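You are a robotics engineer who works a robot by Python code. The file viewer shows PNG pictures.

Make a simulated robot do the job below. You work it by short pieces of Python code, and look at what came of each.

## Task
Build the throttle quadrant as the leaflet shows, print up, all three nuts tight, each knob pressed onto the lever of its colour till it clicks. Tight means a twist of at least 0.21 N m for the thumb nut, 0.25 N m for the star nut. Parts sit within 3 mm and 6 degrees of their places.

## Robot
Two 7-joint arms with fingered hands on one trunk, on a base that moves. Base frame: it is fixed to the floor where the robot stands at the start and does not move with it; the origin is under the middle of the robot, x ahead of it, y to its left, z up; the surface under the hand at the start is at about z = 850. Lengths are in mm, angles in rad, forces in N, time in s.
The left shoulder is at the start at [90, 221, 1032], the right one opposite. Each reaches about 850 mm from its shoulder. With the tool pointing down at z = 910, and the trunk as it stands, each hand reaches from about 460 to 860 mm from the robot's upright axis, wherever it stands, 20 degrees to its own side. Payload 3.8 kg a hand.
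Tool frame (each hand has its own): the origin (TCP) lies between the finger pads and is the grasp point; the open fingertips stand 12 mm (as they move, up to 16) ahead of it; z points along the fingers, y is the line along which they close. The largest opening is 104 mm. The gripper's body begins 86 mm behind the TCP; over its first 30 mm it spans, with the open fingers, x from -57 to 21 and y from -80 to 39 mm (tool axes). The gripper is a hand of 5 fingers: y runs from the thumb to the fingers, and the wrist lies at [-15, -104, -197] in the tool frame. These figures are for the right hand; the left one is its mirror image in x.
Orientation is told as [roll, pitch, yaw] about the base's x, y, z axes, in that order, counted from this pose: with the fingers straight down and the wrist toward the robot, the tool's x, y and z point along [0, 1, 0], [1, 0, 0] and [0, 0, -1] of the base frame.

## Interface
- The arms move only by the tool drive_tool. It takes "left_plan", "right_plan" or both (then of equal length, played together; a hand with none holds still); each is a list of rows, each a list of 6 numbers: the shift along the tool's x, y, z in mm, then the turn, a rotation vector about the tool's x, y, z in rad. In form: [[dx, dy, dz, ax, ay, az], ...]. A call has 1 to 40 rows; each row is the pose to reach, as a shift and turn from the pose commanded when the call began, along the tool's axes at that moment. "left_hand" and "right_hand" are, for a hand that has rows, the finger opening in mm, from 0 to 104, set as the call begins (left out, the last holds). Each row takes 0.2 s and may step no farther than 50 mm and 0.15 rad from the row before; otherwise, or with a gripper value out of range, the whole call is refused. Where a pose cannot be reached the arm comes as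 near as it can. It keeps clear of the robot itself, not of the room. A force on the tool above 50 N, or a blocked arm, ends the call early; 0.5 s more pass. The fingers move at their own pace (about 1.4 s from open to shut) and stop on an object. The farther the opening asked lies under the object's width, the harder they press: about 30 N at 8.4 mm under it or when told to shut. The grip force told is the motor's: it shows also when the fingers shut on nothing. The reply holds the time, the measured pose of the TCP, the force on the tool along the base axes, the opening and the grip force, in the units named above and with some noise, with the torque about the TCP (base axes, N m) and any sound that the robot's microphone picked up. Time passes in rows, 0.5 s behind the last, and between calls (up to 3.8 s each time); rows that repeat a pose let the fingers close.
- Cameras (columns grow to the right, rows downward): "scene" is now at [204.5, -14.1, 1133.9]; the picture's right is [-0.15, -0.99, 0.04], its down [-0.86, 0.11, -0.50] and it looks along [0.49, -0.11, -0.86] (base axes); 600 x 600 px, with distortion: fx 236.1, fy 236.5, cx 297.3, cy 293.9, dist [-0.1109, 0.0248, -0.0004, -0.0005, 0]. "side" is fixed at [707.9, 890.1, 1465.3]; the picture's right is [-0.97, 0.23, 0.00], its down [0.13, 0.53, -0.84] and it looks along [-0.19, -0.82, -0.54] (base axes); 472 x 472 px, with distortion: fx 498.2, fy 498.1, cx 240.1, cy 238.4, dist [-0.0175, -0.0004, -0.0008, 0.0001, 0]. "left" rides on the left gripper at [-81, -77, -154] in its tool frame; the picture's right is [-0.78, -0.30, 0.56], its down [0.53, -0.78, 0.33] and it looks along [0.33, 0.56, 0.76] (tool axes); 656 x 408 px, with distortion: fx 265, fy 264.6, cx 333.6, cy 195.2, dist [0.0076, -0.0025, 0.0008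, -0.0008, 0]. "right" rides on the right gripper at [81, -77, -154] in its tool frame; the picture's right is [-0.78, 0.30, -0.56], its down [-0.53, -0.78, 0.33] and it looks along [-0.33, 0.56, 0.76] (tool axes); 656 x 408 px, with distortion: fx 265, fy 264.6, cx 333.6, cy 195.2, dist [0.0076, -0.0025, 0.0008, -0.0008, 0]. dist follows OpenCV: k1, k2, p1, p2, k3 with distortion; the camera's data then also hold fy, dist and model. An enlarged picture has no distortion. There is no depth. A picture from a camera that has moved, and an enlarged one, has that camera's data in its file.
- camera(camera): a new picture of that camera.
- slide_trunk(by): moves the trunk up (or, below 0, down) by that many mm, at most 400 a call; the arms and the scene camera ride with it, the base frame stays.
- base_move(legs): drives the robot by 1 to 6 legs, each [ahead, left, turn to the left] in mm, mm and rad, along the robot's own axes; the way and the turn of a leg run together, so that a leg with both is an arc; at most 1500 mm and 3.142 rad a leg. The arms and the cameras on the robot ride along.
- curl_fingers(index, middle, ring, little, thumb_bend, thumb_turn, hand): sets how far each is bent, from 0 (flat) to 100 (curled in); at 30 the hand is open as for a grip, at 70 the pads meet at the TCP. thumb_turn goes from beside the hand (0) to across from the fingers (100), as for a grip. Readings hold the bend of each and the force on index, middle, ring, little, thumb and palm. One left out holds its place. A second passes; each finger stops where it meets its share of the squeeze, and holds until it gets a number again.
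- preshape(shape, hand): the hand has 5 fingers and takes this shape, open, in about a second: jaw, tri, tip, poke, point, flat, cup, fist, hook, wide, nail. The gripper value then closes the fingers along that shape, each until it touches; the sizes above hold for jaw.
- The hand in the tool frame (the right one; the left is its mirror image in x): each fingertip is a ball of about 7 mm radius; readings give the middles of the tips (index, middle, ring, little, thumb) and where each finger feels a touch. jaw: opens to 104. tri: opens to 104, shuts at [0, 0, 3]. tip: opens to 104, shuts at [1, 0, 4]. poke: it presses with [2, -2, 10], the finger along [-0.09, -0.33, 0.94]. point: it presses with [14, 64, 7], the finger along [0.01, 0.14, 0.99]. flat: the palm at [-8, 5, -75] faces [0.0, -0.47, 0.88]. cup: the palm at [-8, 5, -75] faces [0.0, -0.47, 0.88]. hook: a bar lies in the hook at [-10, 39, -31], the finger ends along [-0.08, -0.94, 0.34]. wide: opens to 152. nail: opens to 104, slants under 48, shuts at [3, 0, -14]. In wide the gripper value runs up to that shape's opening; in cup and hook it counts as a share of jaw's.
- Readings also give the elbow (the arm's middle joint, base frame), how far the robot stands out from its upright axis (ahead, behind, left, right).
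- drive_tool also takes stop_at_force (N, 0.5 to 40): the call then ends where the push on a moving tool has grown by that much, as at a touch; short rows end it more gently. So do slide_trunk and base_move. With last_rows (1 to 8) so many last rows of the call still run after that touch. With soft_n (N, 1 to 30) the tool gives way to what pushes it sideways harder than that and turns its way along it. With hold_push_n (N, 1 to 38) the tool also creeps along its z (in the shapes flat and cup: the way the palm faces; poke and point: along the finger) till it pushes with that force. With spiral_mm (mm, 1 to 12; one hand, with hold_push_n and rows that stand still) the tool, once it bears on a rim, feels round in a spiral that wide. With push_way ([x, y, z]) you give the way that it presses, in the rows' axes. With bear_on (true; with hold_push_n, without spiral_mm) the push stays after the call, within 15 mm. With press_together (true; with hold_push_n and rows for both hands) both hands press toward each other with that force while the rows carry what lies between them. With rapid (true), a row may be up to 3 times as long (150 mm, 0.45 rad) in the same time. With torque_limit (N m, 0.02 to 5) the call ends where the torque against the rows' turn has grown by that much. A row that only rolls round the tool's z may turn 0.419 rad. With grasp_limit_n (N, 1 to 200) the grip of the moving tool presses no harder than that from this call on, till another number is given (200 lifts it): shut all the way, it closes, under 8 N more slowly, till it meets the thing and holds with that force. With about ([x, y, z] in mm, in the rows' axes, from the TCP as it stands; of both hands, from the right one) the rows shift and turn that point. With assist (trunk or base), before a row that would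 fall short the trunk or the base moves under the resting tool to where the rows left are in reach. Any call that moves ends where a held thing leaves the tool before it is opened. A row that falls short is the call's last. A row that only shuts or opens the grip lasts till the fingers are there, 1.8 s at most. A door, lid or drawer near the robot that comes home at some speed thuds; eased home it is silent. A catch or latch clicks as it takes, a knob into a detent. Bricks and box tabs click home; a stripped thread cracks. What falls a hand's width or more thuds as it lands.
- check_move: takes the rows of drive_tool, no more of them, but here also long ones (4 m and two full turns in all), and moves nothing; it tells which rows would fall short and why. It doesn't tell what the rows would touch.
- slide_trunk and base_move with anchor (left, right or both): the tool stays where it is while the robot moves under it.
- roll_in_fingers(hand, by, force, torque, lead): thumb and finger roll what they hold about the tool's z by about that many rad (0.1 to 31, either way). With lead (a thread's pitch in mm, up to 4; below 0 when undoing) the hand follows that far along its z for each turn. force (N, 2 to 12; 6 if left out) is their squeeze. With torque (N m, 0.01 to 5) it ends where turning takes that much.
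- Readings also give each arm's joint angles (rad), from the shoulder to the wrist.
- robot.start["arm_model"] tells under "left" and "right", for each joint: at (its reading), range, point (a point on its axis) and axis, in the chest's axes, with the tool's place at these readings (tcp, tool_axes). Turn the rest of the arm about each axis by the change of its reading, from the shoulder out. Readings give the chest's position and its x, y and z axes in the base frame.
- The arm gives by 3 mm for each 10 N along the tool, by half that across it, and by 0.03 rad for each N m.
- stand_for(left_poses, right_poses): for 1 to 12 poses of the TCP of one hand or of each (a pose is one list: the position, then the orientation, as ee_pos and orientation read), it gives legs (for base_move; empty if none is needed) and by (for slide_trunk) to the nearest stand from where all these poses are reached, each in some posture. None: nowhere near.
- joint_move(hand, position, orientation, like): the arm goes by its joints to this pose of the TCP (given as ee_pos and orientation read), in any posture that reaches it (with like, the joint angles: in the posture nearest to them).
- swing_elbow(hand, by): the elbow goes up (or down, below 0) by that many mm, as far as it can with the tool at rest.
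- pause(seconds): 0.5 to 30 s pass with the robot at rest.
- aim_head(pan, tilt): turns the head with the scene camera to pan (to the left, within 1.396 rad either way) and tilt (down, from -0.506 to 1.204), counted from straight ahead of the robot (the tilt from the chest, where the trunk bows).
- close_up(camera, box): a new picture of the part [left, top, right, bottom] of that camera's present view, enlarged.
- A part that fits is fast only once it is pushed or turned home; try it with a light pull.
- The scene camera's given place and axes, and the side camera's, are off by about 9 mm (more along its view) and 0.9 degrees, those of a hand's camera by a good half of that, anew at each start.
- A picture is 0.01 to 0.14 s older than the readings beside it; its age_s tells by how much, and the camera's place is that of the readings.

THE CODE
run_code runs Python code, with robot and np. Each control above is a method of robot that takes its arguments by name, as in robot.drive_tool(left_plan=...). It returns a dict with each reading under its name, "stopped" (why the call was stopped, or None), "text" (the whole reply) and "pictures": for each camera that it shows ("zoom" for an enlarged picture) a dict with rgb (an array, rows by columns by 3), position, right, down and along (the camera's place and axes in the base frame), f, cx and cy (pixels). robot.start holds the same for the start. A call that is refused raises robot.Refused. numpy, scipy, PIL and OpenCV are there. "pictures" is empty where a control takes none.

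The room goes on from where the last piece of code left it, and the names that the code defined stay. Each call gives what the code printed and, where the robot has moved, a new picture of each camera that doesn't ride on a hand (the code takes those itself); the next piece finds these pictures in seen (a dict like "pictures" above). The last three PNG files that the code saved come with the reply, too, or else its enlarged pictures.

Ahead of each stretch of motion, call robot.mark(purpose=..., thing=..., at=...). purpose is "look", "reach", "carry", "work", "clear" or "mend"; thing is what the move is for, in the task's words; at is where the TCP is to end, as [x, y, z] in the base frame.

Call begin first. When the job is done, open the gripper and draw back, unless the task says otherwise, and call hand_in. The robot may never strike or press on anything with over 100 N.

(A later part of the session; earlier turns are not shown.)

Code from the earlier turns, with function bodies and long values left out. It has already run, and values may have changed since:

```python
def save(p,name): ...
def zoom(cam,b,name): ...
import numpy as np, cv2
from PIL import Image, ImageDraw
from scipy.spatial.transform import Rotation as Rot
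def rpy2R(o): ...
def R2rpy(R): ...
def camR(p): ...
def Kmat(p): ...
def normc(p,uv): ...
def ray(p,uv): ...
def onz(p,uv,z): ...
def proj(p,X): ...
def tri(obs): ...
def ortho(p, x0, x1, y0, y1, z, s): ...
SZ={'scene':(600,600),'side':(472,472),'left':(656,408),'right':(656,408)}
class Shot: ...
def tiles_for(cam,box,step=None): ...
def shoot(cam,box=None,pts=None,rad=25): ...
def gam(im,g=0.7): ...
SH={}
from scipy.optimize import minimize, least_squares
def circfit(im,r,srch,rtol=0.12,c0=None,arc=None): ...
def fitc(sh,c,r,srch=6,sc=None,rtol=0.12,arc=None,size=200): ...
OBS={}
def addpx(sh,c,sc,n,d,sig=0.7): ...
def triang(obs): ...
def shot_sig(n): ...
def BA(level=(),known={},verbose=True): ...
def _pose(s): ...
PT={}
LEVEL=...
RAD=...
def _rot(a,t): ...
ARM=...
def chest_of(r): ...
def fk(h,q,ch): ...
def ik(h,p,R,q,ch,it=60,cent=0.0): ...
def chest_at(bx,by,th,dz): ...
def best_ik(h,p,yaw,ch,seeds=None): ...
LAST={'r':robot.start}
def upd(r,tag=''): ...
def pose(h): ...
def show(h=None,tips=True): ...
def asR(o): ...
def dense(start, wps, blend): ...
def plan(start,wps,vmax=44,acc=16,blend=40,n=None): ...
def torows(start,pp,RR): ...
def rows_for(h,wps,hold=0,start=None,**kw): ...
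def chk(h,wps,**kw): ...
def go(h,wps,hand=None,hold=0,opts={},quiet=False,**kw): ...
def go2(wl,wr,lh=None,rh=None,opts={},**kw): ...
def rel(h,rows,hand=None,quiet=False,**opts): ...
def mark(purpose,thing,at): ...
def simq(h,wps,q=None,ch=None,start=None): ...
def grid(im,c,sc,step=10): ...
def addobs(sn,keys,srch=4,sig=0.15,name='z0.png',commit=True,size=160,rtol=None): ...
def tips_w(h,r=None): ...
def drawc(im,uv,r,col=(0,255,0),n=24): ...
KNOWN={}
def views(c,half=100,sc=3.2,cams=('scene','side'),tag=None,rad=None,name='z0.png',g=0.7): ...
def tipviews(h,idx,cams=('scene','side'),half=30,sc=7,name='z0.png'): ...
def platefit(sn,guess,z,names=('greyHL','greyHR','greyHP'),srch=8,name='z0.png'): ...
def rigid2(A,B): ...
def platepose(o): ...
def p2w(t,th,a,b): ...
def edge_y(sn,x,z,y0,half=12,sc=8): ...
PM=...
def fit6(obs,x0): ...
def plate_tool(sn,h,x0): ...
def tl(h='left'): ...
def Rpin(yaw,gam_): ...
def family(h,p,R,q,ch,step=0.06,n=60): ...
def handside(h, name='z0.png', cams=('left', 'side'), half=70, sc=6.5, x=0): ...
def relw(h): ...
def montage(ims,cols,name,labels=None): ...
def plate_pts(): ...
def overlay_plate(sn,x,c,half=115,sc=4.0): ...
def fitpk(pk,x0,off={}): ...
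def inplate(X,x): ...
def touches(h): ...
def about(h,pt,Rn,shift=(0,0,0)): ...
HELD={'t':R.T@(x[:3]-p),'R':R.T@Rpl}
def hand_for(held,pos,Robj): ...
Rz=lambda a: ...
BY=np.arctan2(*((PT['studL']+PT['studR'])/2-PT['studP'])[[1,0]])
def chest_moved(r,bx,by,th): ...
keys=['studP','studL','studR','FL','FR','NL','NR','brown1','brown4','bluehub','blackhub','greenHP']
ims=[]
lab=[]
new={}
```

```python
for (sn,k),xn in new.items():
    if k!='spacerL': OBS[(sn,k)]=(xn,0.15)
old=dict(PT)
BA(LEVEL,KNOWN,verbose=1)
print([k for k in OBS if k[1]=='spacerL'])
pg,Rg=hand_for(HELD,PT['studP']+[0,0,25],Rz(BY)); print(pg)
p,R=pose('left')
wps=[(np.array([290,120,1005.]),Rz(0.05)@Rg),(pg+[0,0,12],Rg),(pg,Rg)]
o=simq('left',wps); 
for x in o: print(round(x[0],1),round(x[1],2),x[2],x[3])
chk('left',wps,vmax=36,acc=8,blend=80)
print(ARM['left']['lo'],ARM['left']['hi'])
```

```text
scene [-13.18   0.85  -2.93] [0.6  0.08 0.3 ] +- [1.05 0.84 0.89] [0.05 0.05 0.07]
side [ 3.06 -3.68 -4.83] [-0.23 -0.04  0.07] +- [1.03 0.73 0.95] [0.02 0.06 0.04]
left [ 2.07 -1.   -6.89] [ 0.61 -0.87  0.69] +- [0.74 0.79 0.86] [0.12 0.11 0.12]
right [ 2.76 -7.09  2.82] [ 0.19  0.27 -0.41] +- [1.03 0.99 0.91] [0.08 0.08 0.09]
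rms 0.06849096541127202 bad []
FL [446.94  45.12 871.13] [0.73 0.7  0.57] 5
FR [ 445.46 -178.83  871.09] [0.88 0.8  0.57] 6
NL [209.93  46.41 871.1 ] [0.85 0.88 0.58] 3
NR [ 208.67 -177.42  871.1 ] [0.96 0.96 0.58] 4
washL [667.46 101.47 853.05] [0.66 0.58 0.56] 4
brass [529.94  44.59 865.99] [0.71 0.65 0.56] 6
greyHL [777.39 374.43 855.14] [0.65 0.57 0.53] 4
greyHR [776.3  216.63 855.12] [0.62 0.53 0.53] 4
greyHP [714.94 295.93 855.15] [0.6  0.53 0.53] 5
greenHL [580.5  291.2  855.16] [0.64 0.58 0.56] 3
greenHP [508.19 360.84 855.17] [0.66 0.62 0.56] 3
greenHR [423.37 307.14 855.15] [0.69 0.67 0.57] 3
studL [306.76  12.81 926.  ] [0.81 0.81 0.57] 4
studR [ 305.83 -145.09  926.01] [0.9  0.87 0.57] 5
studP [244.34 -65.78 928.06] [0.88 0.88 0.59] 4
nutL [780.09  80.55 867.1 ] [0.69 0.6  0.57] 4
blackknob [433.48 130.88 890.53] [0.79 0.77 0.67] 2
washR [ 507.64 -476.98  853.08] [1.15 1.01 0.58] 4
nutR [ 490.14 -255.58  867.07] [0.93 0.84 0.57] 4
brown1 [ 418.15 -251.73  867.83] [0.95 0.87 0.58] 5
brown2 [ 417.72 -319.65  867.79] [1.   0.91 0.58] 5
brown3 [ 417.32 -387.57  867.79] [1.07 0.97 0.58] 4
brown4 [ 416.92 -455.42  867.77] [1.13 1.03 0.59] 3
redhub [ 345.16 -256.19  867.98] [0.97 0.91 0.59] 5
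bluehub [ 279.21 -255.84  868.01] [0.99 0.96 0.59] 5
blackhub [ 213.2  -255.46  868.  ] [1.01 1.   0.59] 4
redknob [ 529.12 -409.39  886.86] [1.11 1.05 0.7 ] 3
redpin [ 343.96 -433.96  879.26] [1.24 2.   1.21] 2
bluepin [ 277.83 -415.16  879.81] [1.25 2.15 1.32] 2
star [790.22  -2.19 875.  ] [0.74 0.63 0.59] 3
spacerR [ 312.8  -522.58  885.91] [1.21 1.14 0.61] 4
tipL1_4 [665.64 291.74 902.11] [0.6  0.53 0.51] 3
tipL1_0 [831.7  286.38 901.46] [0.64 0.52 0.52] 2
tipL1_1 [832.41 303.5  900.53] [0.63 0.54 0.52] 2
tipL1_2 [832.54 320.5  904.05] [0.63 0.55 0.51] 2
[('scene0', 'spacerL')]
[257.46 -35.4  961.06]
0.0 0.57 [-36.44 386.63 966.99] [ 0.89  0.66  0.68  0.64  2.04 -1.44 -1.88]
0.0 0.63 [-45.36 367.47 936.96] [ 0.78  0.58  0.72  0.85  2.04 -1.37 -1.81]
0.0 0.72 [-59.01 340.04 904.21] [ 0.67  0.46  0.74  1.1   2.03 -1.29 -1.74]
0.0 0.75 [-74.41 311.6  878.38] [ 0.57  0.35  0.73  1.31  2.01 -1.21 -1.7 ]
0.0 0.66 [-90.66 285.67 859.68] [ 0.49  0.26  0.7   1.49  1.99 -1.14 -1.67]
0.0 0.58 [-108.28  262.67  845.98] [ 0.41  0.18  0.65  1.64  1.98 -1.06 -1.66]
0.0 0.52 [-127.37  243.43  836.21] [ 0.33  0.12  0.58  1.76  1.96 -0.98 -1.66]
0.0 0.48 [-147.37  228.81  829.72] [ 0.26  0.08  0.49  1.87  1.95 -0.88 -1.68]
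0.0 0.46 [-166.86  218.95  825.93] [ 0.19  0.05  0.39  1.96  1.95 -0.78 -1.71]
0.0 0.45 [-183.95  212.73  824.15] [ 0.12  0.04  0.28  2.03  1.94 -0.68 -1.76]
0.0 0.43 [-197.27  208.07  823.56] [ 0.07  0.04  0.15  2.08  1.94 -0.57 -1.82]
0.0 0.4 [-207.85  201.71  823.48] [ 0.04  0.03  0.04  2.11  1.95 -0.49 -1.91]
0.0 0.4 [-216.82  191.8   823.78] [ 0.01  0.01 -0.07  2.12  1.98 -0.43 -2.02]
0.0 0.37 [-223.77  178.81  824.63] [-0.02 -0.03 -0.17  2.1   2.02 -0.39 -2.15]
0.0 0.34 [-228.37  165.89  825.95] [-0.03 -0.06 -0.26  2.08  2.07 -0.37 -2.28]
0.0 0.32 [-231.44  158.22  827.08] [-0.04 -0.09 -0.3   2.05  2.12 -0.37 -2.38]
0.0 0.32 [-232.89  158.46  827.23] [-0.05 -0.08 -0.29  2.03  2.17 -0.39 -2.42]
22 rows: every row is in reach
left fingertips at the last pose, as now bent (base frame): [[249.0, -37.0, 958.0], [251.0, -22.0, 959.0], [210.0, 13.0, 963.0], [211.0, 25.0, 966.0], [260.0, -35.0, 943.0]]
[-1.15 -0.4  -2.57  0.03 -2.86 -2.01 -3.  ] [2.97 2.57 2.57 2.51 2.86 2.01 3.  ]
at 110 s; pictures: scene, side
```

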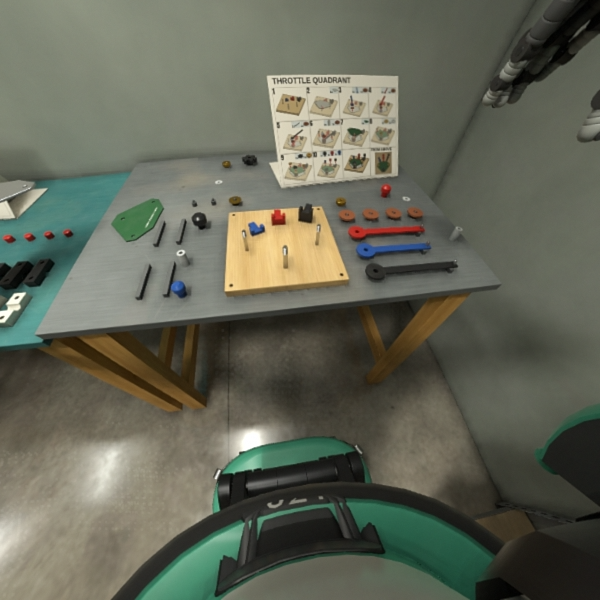

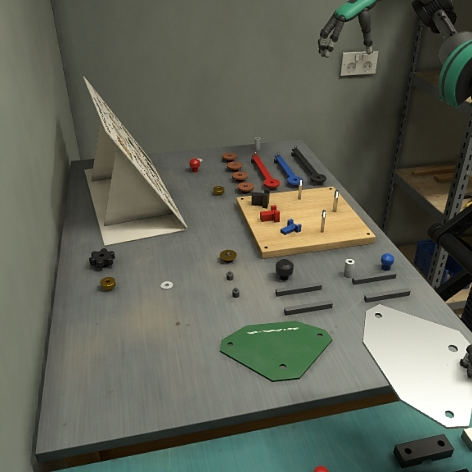

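```python
go('left',wps,vmax=36,acc=8,blend=80)
def three(c,half=115,sc=4.0,cams=('scene','side','right'),name='z0.png',ortho=True):
    ims=[]
    for cam in cams:
        SH['t'+cam]=shoot(cam,pts=[c],rad=half*1.1)
        ims.append(gam(SH['t'+cam].ortho(c,half,sc) if ortho else SH['t'+cam].facing(c,half,sc)[0]))
    montage(ims,len(ims),name,cams)
p,R=pose('left'); tp=p+R@HELD['t']; print(tp)
three(tp+[40,0,0],110,2.8)
```

```text
t 114.4 stopped: None base [-256.9, -33.2, 0.004] chest [-234.1, -28.7, 1124.7]
  left [256.4, -37.6, 959.9] [1.033, -1.338, -1.458] F [-0.1, -0.5, -1.8] T [0.09, 0.09, 0.05] w 3.3 g 11.9 fingers
   ff [3.2, 7.5, 0.0, 0.0, 12.6, 0.0] tips [[-5.2, -1.7, -7.1], [9.9, -5.0, -10.5], [24.0, -10.8, -62.8], [36.5, -9.3, -66.9], [-2.6, -17.4, 4.4]] 
   q [-0.033, -0.033, -0.328, 2.032, 2.29, -0.344, -2.52] elbow [-226.7, 171.8, 827.9]
  > left_touch: [[-6.2, -6.7, -4.7], [5.2, -11.1, -5.4], -, -, [-1.5, -11.9, 3.9]]
  > left joints allow a turn about the tool's z of: [1.047, 0.0]
[243.26 -68.01 952.02]
at 114 s; pictures: scene, side, z0.png
```

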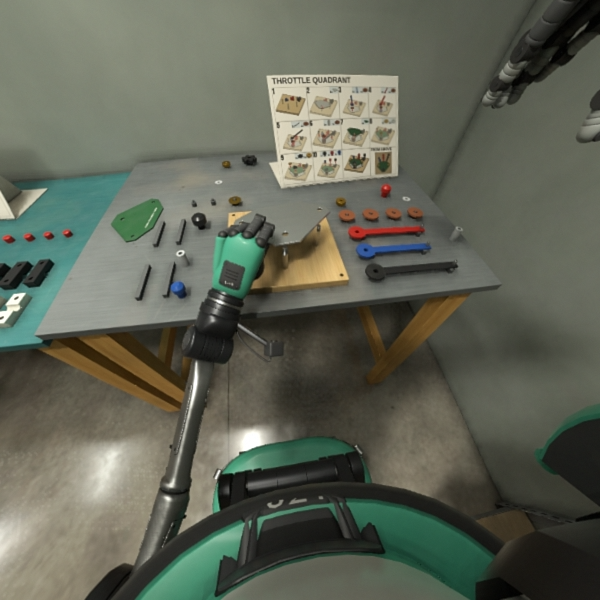

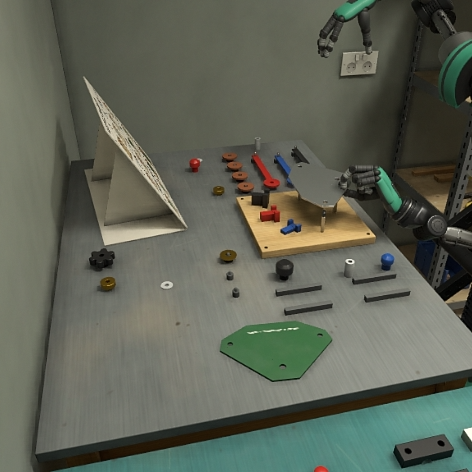

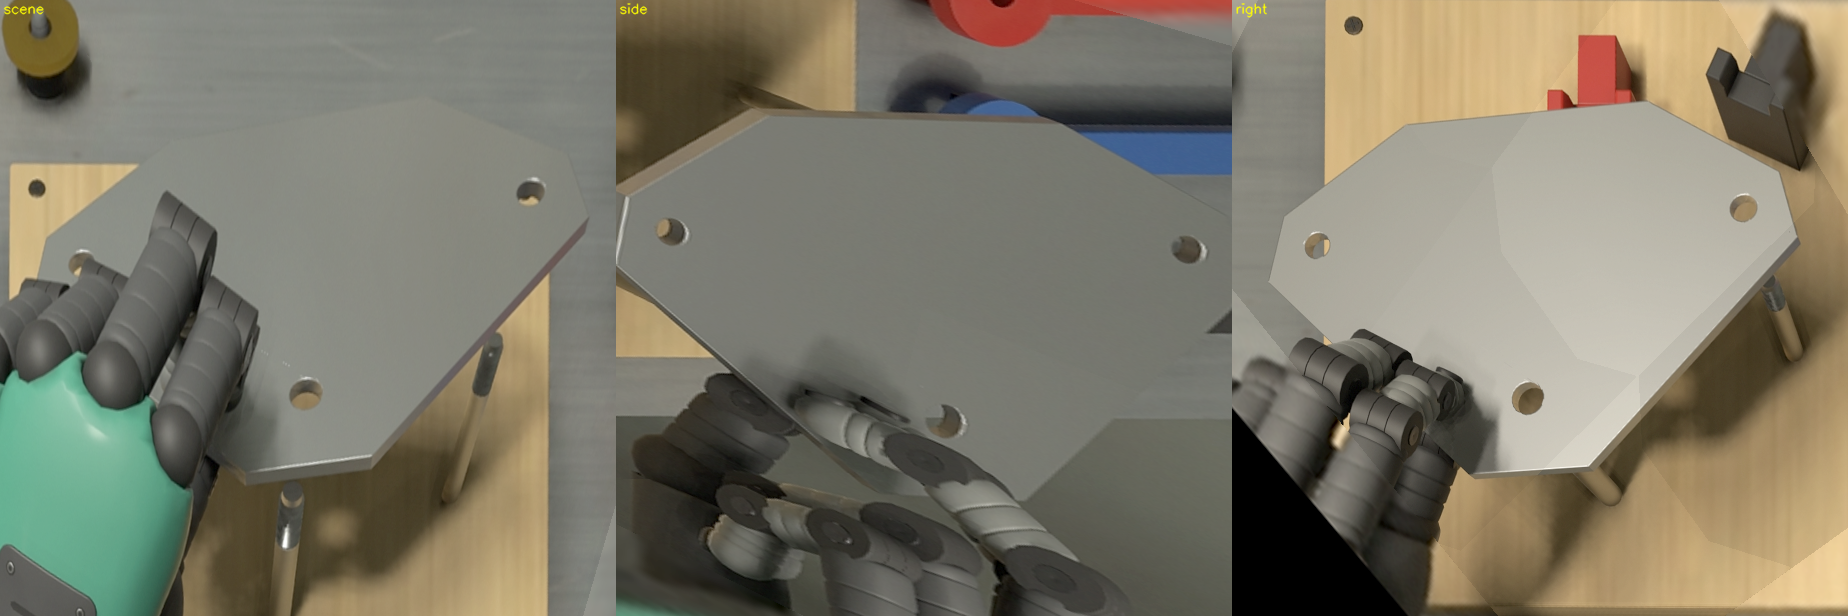

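```python
def px2w(c,half,sc,uv,col=0):
    n=int(round(2*half*sc)); u=uv[0]-col*n
    return np.array([c[0]-(uv[1]-(n-1)/2)/sc,c[1]-(u-(n-1)/2)/sc,c[2]])
def refine(X,r,sns,srch=2.5,rtol=0.08,it=2,size=170,arcs={}):
    for i in range(it):
        obs=[];ims=[]
        for sn in sns:
            Y,rr,xn,v=fitc(SH[sn],X,r,srch=srch if i==0 else 1.2,rtol=rtol,size=size,arc=arcs.get(sn)); obs.append((SH[sn],xn)); ims.append(v)
        if len(sns)>1: X,e=triang(obs)
        else: X,e=Y,np.zeros(1)
    return X,e,ims,obs
c=tp+[40,0,0]
pk={'HP':[(305,394),(945,421),(1528,398)],'HL':[(82,264),(672,231),(1317,245)],'HR':[(530,192),(1188,250),(1743,208)]}
cams=['tscene','tside','tright']; H3={}; ims=[]
for k,l in pk.items():
    X,e=triang([(SH[sn],SH[sn].xn(px2w(c,110,2.8,uv,i))) for i,(sn,uv) in enumerate(zip(cams,l))])
    X,e,im,ob=refine(X,5.5 if k=='HP' else 4.5,cams if k!='HL' else cams[1:]); H3[k]=X; ims+=im; print(k,X,e)
montage(ims,8,'a.png')
def platefrom(H3):
    A=np.array([[*PM[k],0] for k in ('HP','HL','HR')],float); B=np.array([H3[k] for k in ('HP','HL','HR')])
    Rr,_=Rot.align_vectors(B-B.mean(0),A-A.mean(0)); Rm=Rr.as_matrix(); t=B.mean(0)-Rm@A.mean(0)
    print('plate',t,np.degrees(Rr.as_euler('xyz')),'res',np.linalg.norm(A@Rm.T+t-B,axis=1)); return t,Rm
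tP,RP=platefrom(H3)
ST={'HP':PT['studP'],'HL':PT['studL'],'HR':PT['studR']}
tS,RS=platefrom({k:np.r_[v[:2],928] for k,v in ST.items()})
```

```text
HP [247.47 -66.19 956.86] [0.92 0.41 1.1 ]
HL [307.4   14.46 947.61] [0.55 0.55]
HR [ 311.61 -143.24  961.28] [0.82 0.37 1.03]
plate [247.64 -65.99 956.83] [-4.96  2.2   1.39] res [0.26 0.45 0.23]
plate [244.41 -65.78 928.  ] [ 0.    0.   -0.34] res [0.07 0.11 0.11]
at 114 s; pictures: a.png
```

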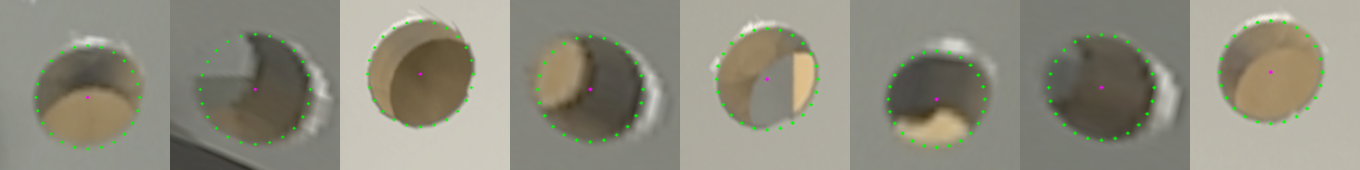

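```python
def addtiles(sh,pts,rad):
    base=sh.base; cam=sh.cam
    for X in np.array(pts,float).reshape(-1,3):
        o,R=sh.pose(); c=(X-o)@R
        if c[2]<5: continue
        uv=proj(base,np.array(base['position'])+camR(base)@c); r=rad*base['f']/c[2]; W,H=SZ[cam]
        if 0<uv[0]<W and 0<uv[1]<H: sh.tiles+=tiles_for(cam,[uv[0]-r,uv[1]-r,uv[0]+r,uv[1]+r])
def register(sn,keys,srch=3,tiles=True,name=None,verbose=True):
    sh=SH[sn]; sh.err=np.zeros(6); ks=[]; xs=[]; ims=[]
    for k in keys:
        o,R=sh.pose(); c=(PT[k]-o)@R
        if c[2]<5: continue
        uv=proj(sh.base,np.array(sh.base['position'])+camR(sh.base)@c); W,H=SZ[sh.cam]
        if not(8<uv[0]<W-8 and 8<uv[1]<H-8): continue
        if tiles: addtiles(sh,[PT[k]],RAD[k]+4)
        X,r_,xn,v=fitc(sh,PT[k],RAD[k],srch=srch,rtol=0.05 if RAD[k]<11 else 0.015,size=120); ks.append(k); xs.append(xn); ims.append(v)
    Xs=np.array([PT[k] for k in ks]); xs=np.array(xs); sg=np.r_[[0.8]*3,[0.002]*3]
    def rs(e):
        sh.err=e; o,R=sh.pose(); c=(Xs-o)@R; return (c[:,:2]/c[:,2:3]-xs)*c[:,2:3]
    r0=rs(np.zeros(6))
    sol=least_squares(lambda e:np.r_[rs(e).ravel()/0.15,e/sg],np.zeros(6),x_scale=sg,loss='cauchy',f_scale=2.0); r1=rs(sol.x)
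    if verbose: print(sn,'err',np.round(sol.x[:3],2),np.round(np.degrees(sol.x[3:]),2),{k:(round(float(np.linalg.norm(a)),1),round(float(np.linalg.norm(b)),1)) for k,a,b in zip(ks,r0,r1)})
    if name: montage(ims,min(10,len(ims)),name,ks)
    return ims
i1=register('tscene',['FL','FR','NR','brass','brown1','brown4','redhub','blackhub','greenHP','washL'])
i2=register('tright',['FL','FR','NR','brass','brown1','brown2','redhub','blackhub','spacerR'])
i3=register('tside',['FL','NL','brass','brown1','greenHP','greenHL','greenHR','washL'])
for k in H3:
    X,e,im,ob=refine(H3[k],5.5 if k=='HP' else 4.5,cams if k!='HL' else cams[1:]); H3[k]=X; print(k,X,e)
tP,RP=platefrom(H3)
montage(i1+i2+i3,10,'a.png')
```

```text
tscene err [ 0.56 -0.1   0.28] [-0.01 -0.01  0.01] {'FL': (0.6, 0.0), 'FR': (0.6, 0.9), 'NR': (0.4, 0.1), 'brass': (0.7, 0.2), 'brown1': (0.5, 0.1), 'brown4': (0.3, 0.1), 'redhub': (0.3, 0.1), 'blackhub': (0.3, 0.1), 'greenHP': (0.5, 0.2), 'washL': (0.6, 0.1)}
tright err [-0.06  1.93  0.12] [-0.03 -0.02  0.01] {'FL': (2.2, 0.1), 'FR': (2.3, 0.0), 'NR': (2.1, 0.1), 'brass': (2.3, 0.0), 'brown1': (2.3, 0.0), 'brown2': (2.1, 0.2), 'redhub': (2.2, 0.0), 'blackhub': (2.2, 0.1), 'spacerR': (2.2, 0.1)}
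tside err [-0.15 -0.13  0.04] [-0.01  0.01 -0.01] {'FL': (0.0, 0.1), 'NL': (0.0, 0.0), 'brass': (0.1, 0.1), 'brown1': (0.1, 0.1), 'greenHP': (0.0, 0.0), 'greenHL': (0.0, 0.0), 'greenHR': (0.0, 0.0), 'washL': (0.1, 0.0)}
HP [246.74 -66.97 956.45] [0.13 0.04 0.15]
HL [306.39  13.31 946.66] [0.06 0.06]
HR [ 310.95 -144.02  960.76] [0.04 0.01 0.04]
plate [246.85 -66.93 956.44] [-5.12  2.53  1.44] res [0.12 0.19 0.15]
at 114 s; pictures: a.png
```

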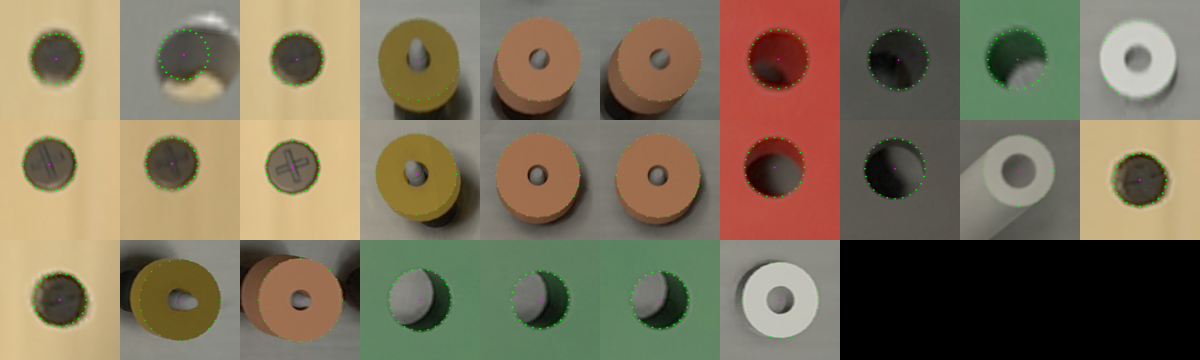

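```python
def heldfrom(h,t,Rm):
    p,R=pose(h); return {'t':R.T@(t-p),'R':R.T@Rm}
HELD=heldfrom('left',tP,RP); print(HELD)
pg,Rg=hand_for(HELD,tS+[0,0,8],RS)
go('left',[(pg,Rg)],vmax=14,acc=6)
REG={'scene':['FL','NR','brass','brown1','brown4','redhub','blackhub','greenHP','washL'],'right':['FL','FR','NR','brass','brown1','brown2','redhub','blackhub','spacerR'],'side':[]}
def look(pts,rad=12,cams=('scene','side','right'),verbose=False):
    for cam in cams:
        SH['t'+cam]=shoot(cam,pts=pts,rad=rad)
        if REG.get(cam): register('t'+cam,REG[cam],verbose=verbose)
def measplate(h='left',use={'HP':cams,'HL':cams[1:],'HR':cams},rad=12):
    p,R=pose(h); G={k:p+R@(HELD['t']+HELD['R']@np.r_[PM[k],0]) for k in ('HP','HL','HR')}
    look(list(G.values()),rad); ims=[]
    for k in G:
        X,e,im,ob=refine(G[k],5.5 if k=='HP' else 4.5,use[k],srch=4); G[k]=X; ims+=im; print(k,X,e,'off stud',(X-ST[k])[:2])
    montage(ims,9,'a.png'); return platefrom(G)
tP,RP=measplate()
```

```text
{'t': array([-30.7 ,   3.11,   3.41]), 'R': array([[ 0.43,  0.85,  0.29],
       [-0.02, -0.32,  0.95],
       [ 0.9 , -0.41, -0.12]])}
t 115.6 stopped: None base [-256.9, -33.2, 0.004] chest [-234.1, -28.8, 1124.6]
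  left [257.1, -36.4, 944.1] [1.201, -1.253, -1.652] F [-0.2, 0.0, -1.9] T [0.05, 0.09, -0.01] w 3.3 g 11.6 fingers
   ff [3.3, 7.3, 0.0, 0.0, 12.5, 0.0] tips [[-5.2, -1.7, -7.1], [9.9, -5.0, -10.5], [24.0, -10.8, -62.8], [36.5, -9.3, -66.9], [-2.8, -17.0, 4.1]] 
   q [-0.016, 0.012, -0.307, 1.99, 2.269, -0.421, -2.529] elbow [-222.8, 186.4, 823.0]
  > left_touch: [[-7.2, -7.2, -4.8], [5.7, -11.4, -4.8], -, -, [-0.7, -11.6, 3.1]]
  > left joints allow a turn about the tool's z of: [4.538, -0.175]
HP [245.6  -64.35 937.11] [0.15 0.22 0.1 ] off stud [1.26 1.43]
HL [308.92  13.37 936.84] [0.08 0.08] off stud [2.16 0.56]
HR [ 306.06 -144.58  937.27] [0.01 0.04 0.03] off stud [0.24 0.51]
plate [245.64 -64.42 937.11] [-0.16  0.05 -1.06] res [0.08 0.1  0.18]
at 116 s; pictures: scene, side, a.png
```

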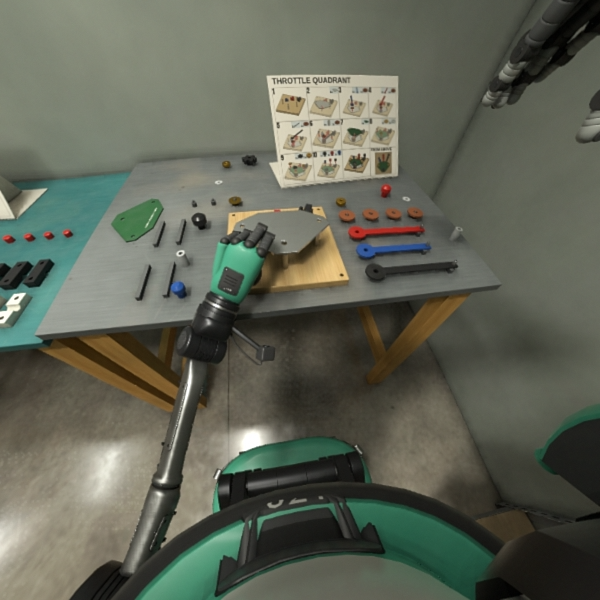

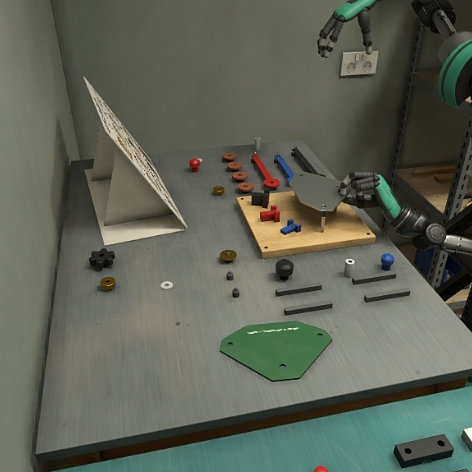

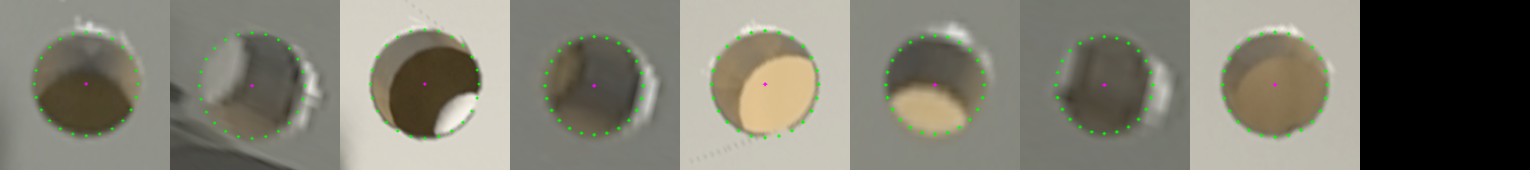

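```python
HELD=heldfrom('left',tP,RP)
pg,Rg=hand_for(HELD,tS+[0,0,5],RS)
go('left',[(pg,Rg)],vmax=6,acc=4,n=2,quiet=True); show('left',False)
tP,RP=measplate()
```

```text
t 116.5 stopped: None base [-256.9, -33.2, 0.004] chest [-234.3, -29.0, 1124.6]
  left [253.2, -37.7, 940.1] [1.213, -1.246, -1.657] F [-0.5, -0.1, -1.8] T [0.06, 0.05, 0.0] w 3.3 g 11.4 fingers
  > left_touch: [[-6.9, -7.0, -5.3], [5.4, -11.3, -4.9], -, -, [-0.4, -11.9, 3.3]]
  > left joints allow a turn about the tool's z of: [4.538, 0.0]
HP [242.96 -66.13 932.47] [0.12 0.14 0.13] off stud [-1.38 -0.35]
HL [305.7   12.17 933.15] [0.04 0.04] off stud [-1.06 -0.65]
HR [ 304.04 -145.74  933.1 ] [0.04 0.02 0.04] off stud [-1.78 -0.64]
plate [243.01 -66.13 932.47] [ 0.02 -0.61 -0.6 ] res [0.04 0.11 0.11]
at 117 s; pictures: scene, side, a.png
```

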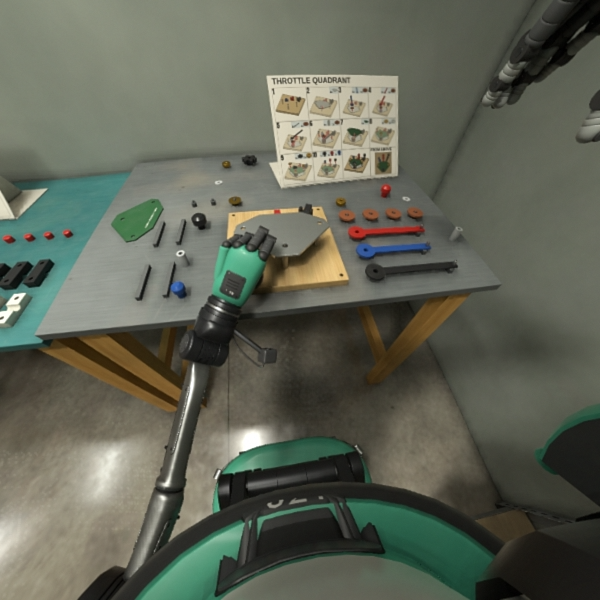

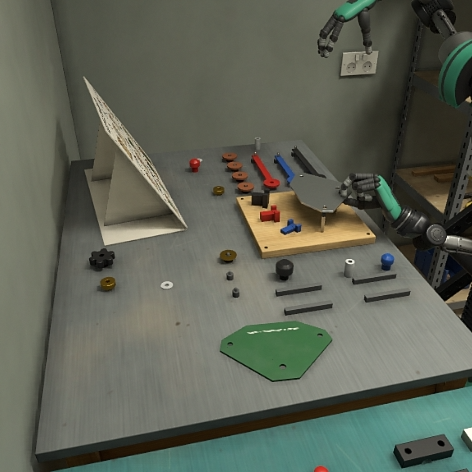

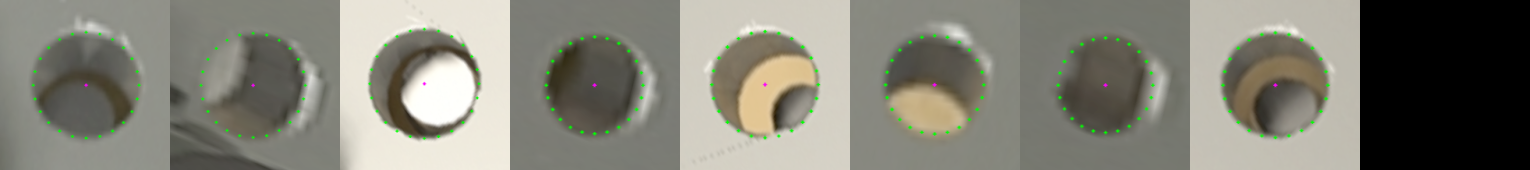

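```python
HELD=heldfrom('left',tP,RP)
Rdes=Rot.from_euler('xyz',np.radians([0,-0.2,-0.45])).as_matrix()
pa,Ra=hand_for(HELD,np.r_[tS[:2]+[-0.4,-0.1],931.8],Rdes)
pb,_=hand_for(HELD,np.r_[tS[:2]+[-0.3,-0.1],919],Rdes)
s=pose('left'); pp=[pa]+[pa+(pb-pa)*u for u in (0.12,0.27,0.45,0.65,0.85,1)]
rel('left',torows(s,pp,[Ra]*len(pp)),stop_at_force=4)
tP,RP=measplate(rad=25)
three(tP+[40,0,0],110,2.8)
```

```text
t 118.3 stopped: None base [-256.9, -33.2, 0.004] chest [-234.2, -28.8, 1124.6]
  left [256.5, -38.1, 926.5] [1.178, -1.244, -1.613] F [-0.4, -0.8, -2.5] T [0.06, 0.06, 0.01] w 3.3 g 11.3 fingers
   ff [3.3, 7.1, 0.1, 0.1, 12.4, 0.0] tips [[-5.2, -1.7, -7.1], [9.9, -5.0, -10.5], [24.0, -10.8, -62.8], [36.5, -9.3, -66.9], [-2.8, -17.0, 4.1]] 
   q [-0.044, -0.031, -0.288, 1.955, 2.262, -0.463, -2.574] elbow [-232.0, 175.8, 824.9]
  > left_touch: [[-6.6, -6.7, -5.2], [6.7, -10.4, -5.3], -, -, [-0.7, -12.1, 4.5]]
  > left joints allow a turn about the tool's z of: [4.538, 0.0]
HP [245.28 -65.57 919.09] [0.13 0.15 0.06] off stud [0.94 0.21]
HL [307.76  13.06 919.15] [0.08 0.08] off stud [1.   0.25]
HR [ 306.84 -145.17  918.45] [0.3  0.14 0.31] off stud [ 1.01 -0.08]
plate [245.4  -65.64 919.09] [ 0.25  0.27 -0.35] res [0.14 0.23 0.31]
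at 118 s; pictures: scene, side, a.png, z0.png
```

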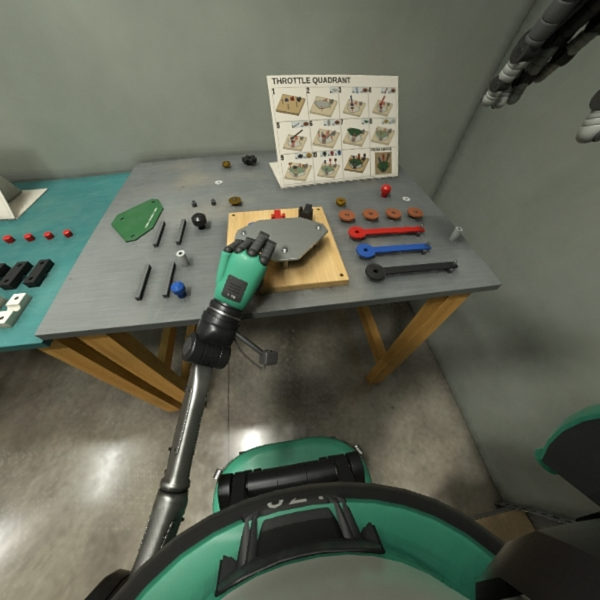

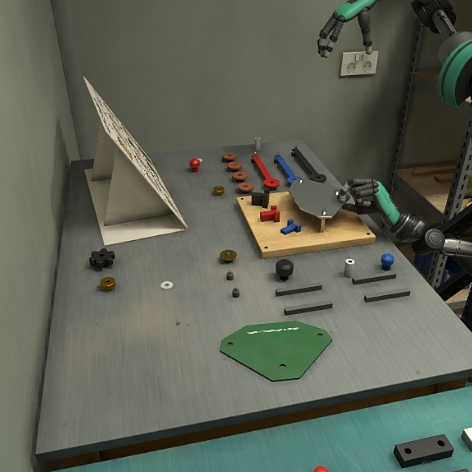

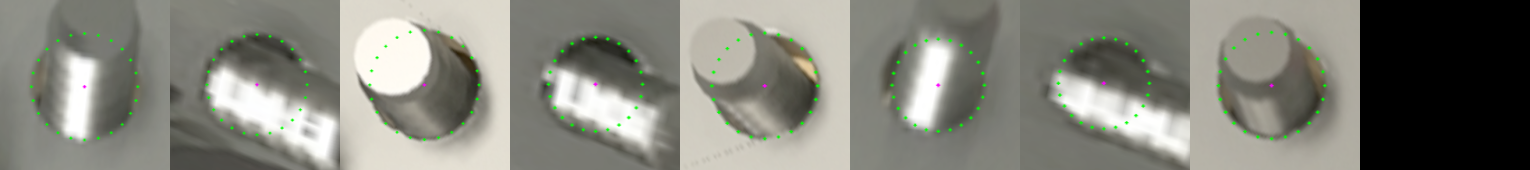

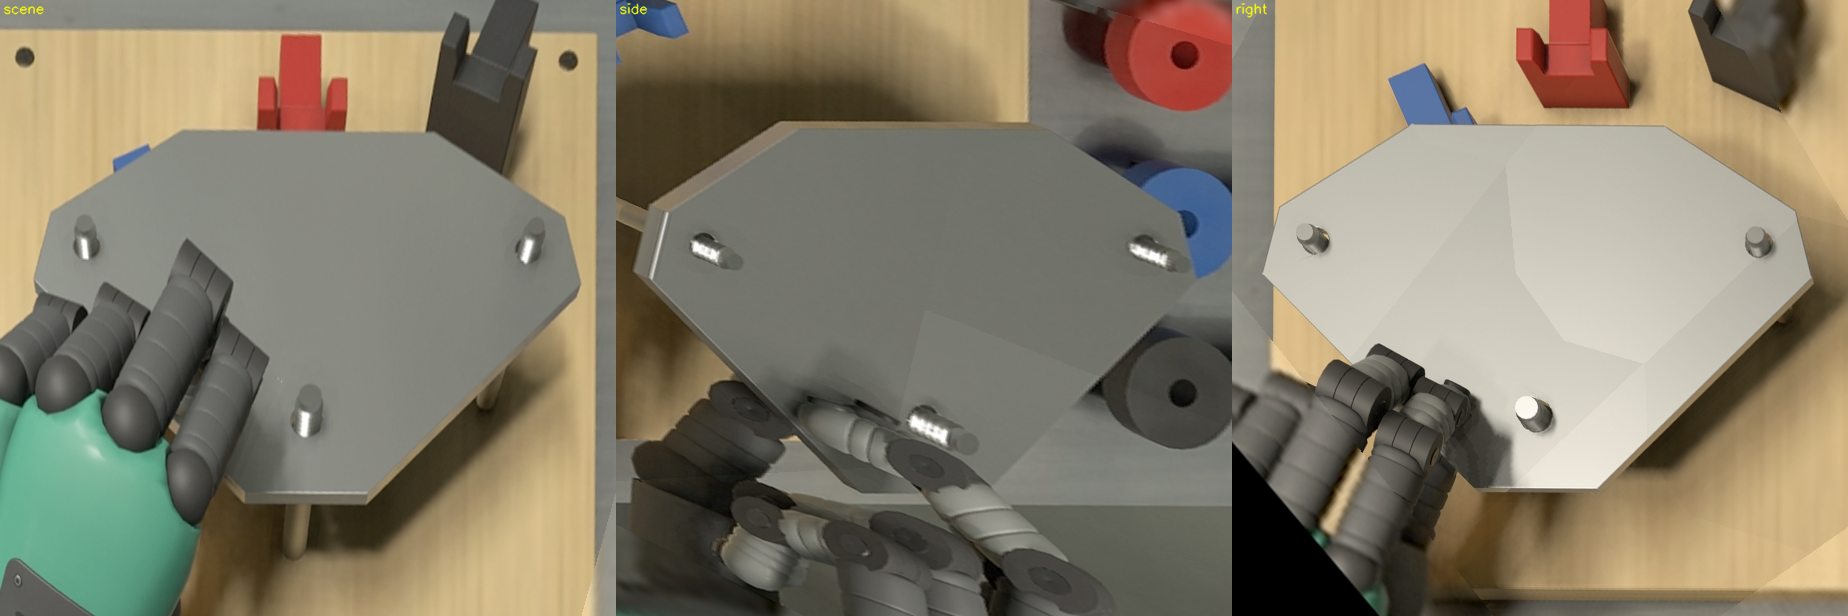

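```python
p,R=pose('left')
c=np.array([215,-20,905.])
ims=[]
for cam in ['side','left']:
    s=shoot(cam,pts=[c],rad=110); im,topx,_=s.facing(c,110,4); ims.append(gam(im))
montage(ims,2,'a.png')
print(tips_w('left'))
```

```text
[[247.9  -39.17 924.22]
 [251.19 -23.79 925.99]
 [209.71  11.15 931.11]
 [211.21  23.04 936.74]
 [259.28 -36.69 909.07]]
at 118 s; pictures: a.png
```

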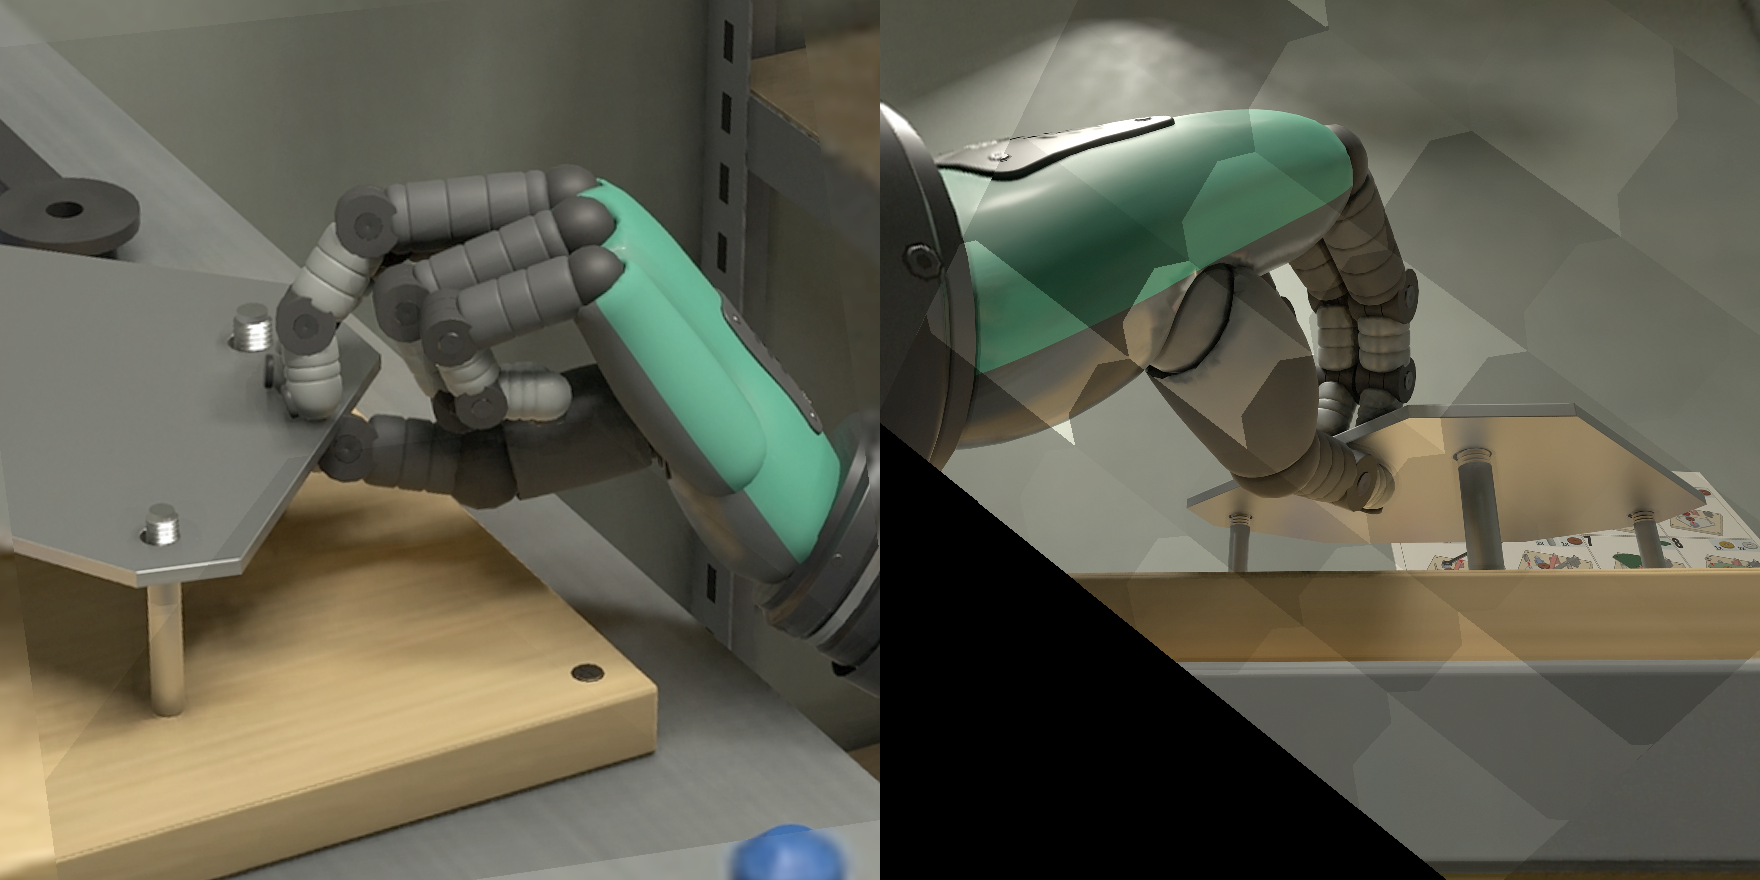

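```python
p,R=pose('left')
go('left',[(p+[-0.5,0,-13],R)],vmax=4,acc=3,opts=dict(stop_at_force=5))
c=np.array([215,-20,895.])
ims=[]
for cam in ['side','left']:
    s=shoot(cam,pts=[c],rad=110); im,topx,_=s.facing(c,110,3.5); ims.append(gam(im))
montage(ims,2,'a.png')
```

```text
t 119.6 stopped: None base [-256.9, -33.2, 0.004] chest [-234.0, -28.8, 1123.4]
  left [255.1, -36.2, 912.5] [1.178, -1.244, -1.613] F [-1.1, -1.1, -2.2] T [0.05, 0.07, -0.02] w 3.3 g 11.8 fingers
   ff [3.5, 7.3, 0.0, 0.0, 12.7, 0.0] tips [[-5.2, -1.7, -7.1], [9.9, -5.0, -10.5], [24.0, -10.8, -62.8], [36.5, -9.3, -66.9], [-2.8, -17.0, 4.1]] 
   q [-0.051, -0.033, -0.281, 1.923, 2.307, -0.494, -2.627] elbow [-233.4, 175.4, 825.0]
  > left_touch: [[-7.4, -7.3, -5.3], [6.4, -10.6, -6.0], -, -, [-1.8, -12.1, 4.3]]
  > left joints allow a turn about the tool's z of: [4.712, 0.0]
at 120 s; pictures: scene, side, a.png
```

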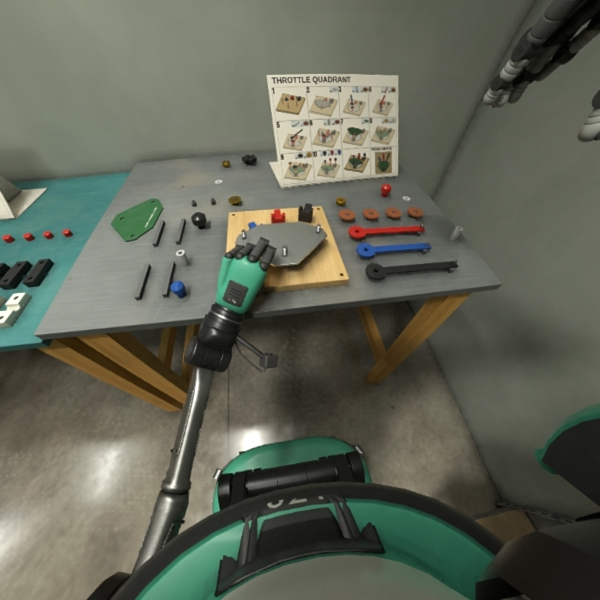

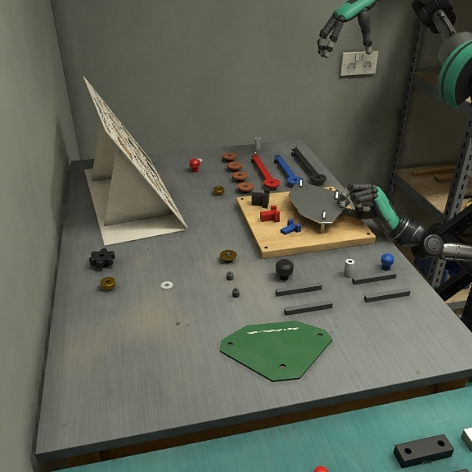

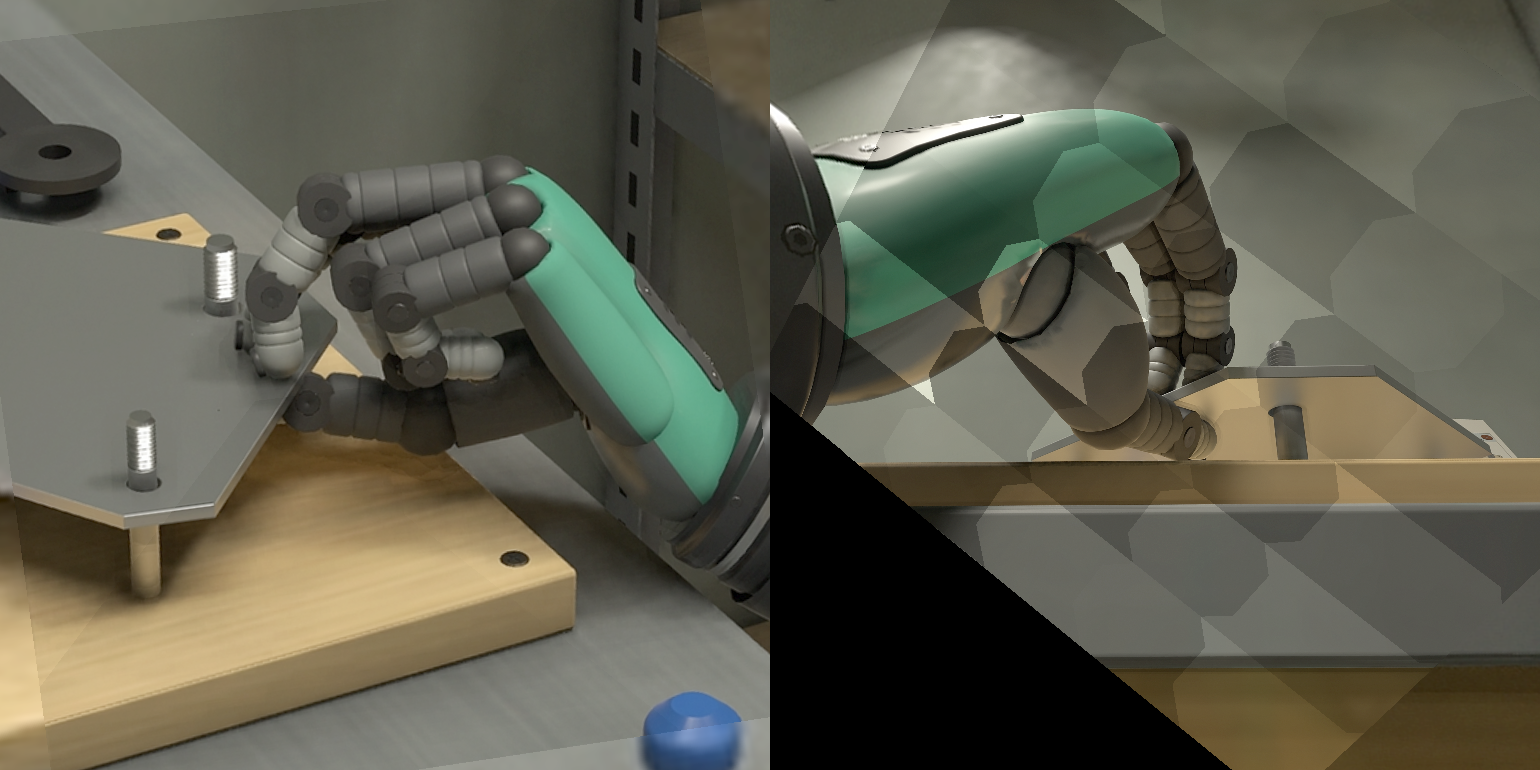

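```python
p,R=pose('left')
mark('clear','grey base plate',p+[-60,40,10])
upd(robot.curl_fingers(hand='left',index=66,middle=66,thumb_bend=67)); show('left')
print(LAST['r']['left_bend'],tips_w('left'))
ims=[]
for cam in ['side','left']:
    s=shoot(cam,pts=[c],rad=110); im,topx,_=s.facing(c+[30,-20,0],110,3.5); ims.append(gam(im))
montage(ims,2,'a.png')
```

```text
t 120.9 stopped: None base [-256.9, -33.2, 0.004] chest [-233.9, -28.6, 1123.3]
  left [255.5, -36.2, 911.2] [1.177, -1.243, -1.611] F [-0.6, 1.8, -4.6] T [0.03, 0.03, 0.0] w 10.9 g 2.9 fingers
   ff [0.0, 0.0, 0.0, 0.0, 5.1, 0.1] tips [[-4.8, 12.3, 2.7], [10.9, 12.1, 2.9], [24.0, -10.8, -62.8], [36.5, -9.3, -66.9], [0.1, -14.1, 3.8]] 
   q [-0.051, -0.037, -0.279, 1.92, 2.309, -0.499, -2.63] elbow [-237.1, 176.1, 825.9]
  > left_mean force: [-0.26, 0.23, -1.31]
  > left_touch: [-, -, -, -, [1.0, -7.3, 4.0]]
  > right_mean force: [-0.12, 0.09, 0.1]
[68.0, 67.0, 100.0, 100.0, 68.0, 100.0] [[255.78 -45.36 921.08]
 [262.54 -31.9  925.54]
 [208.65  13.   915.87]
 [210.14  24.88 921.51]
 [259.18 -33.1  897.41]]
at 121 s; pictures: scene, side, a.png
```

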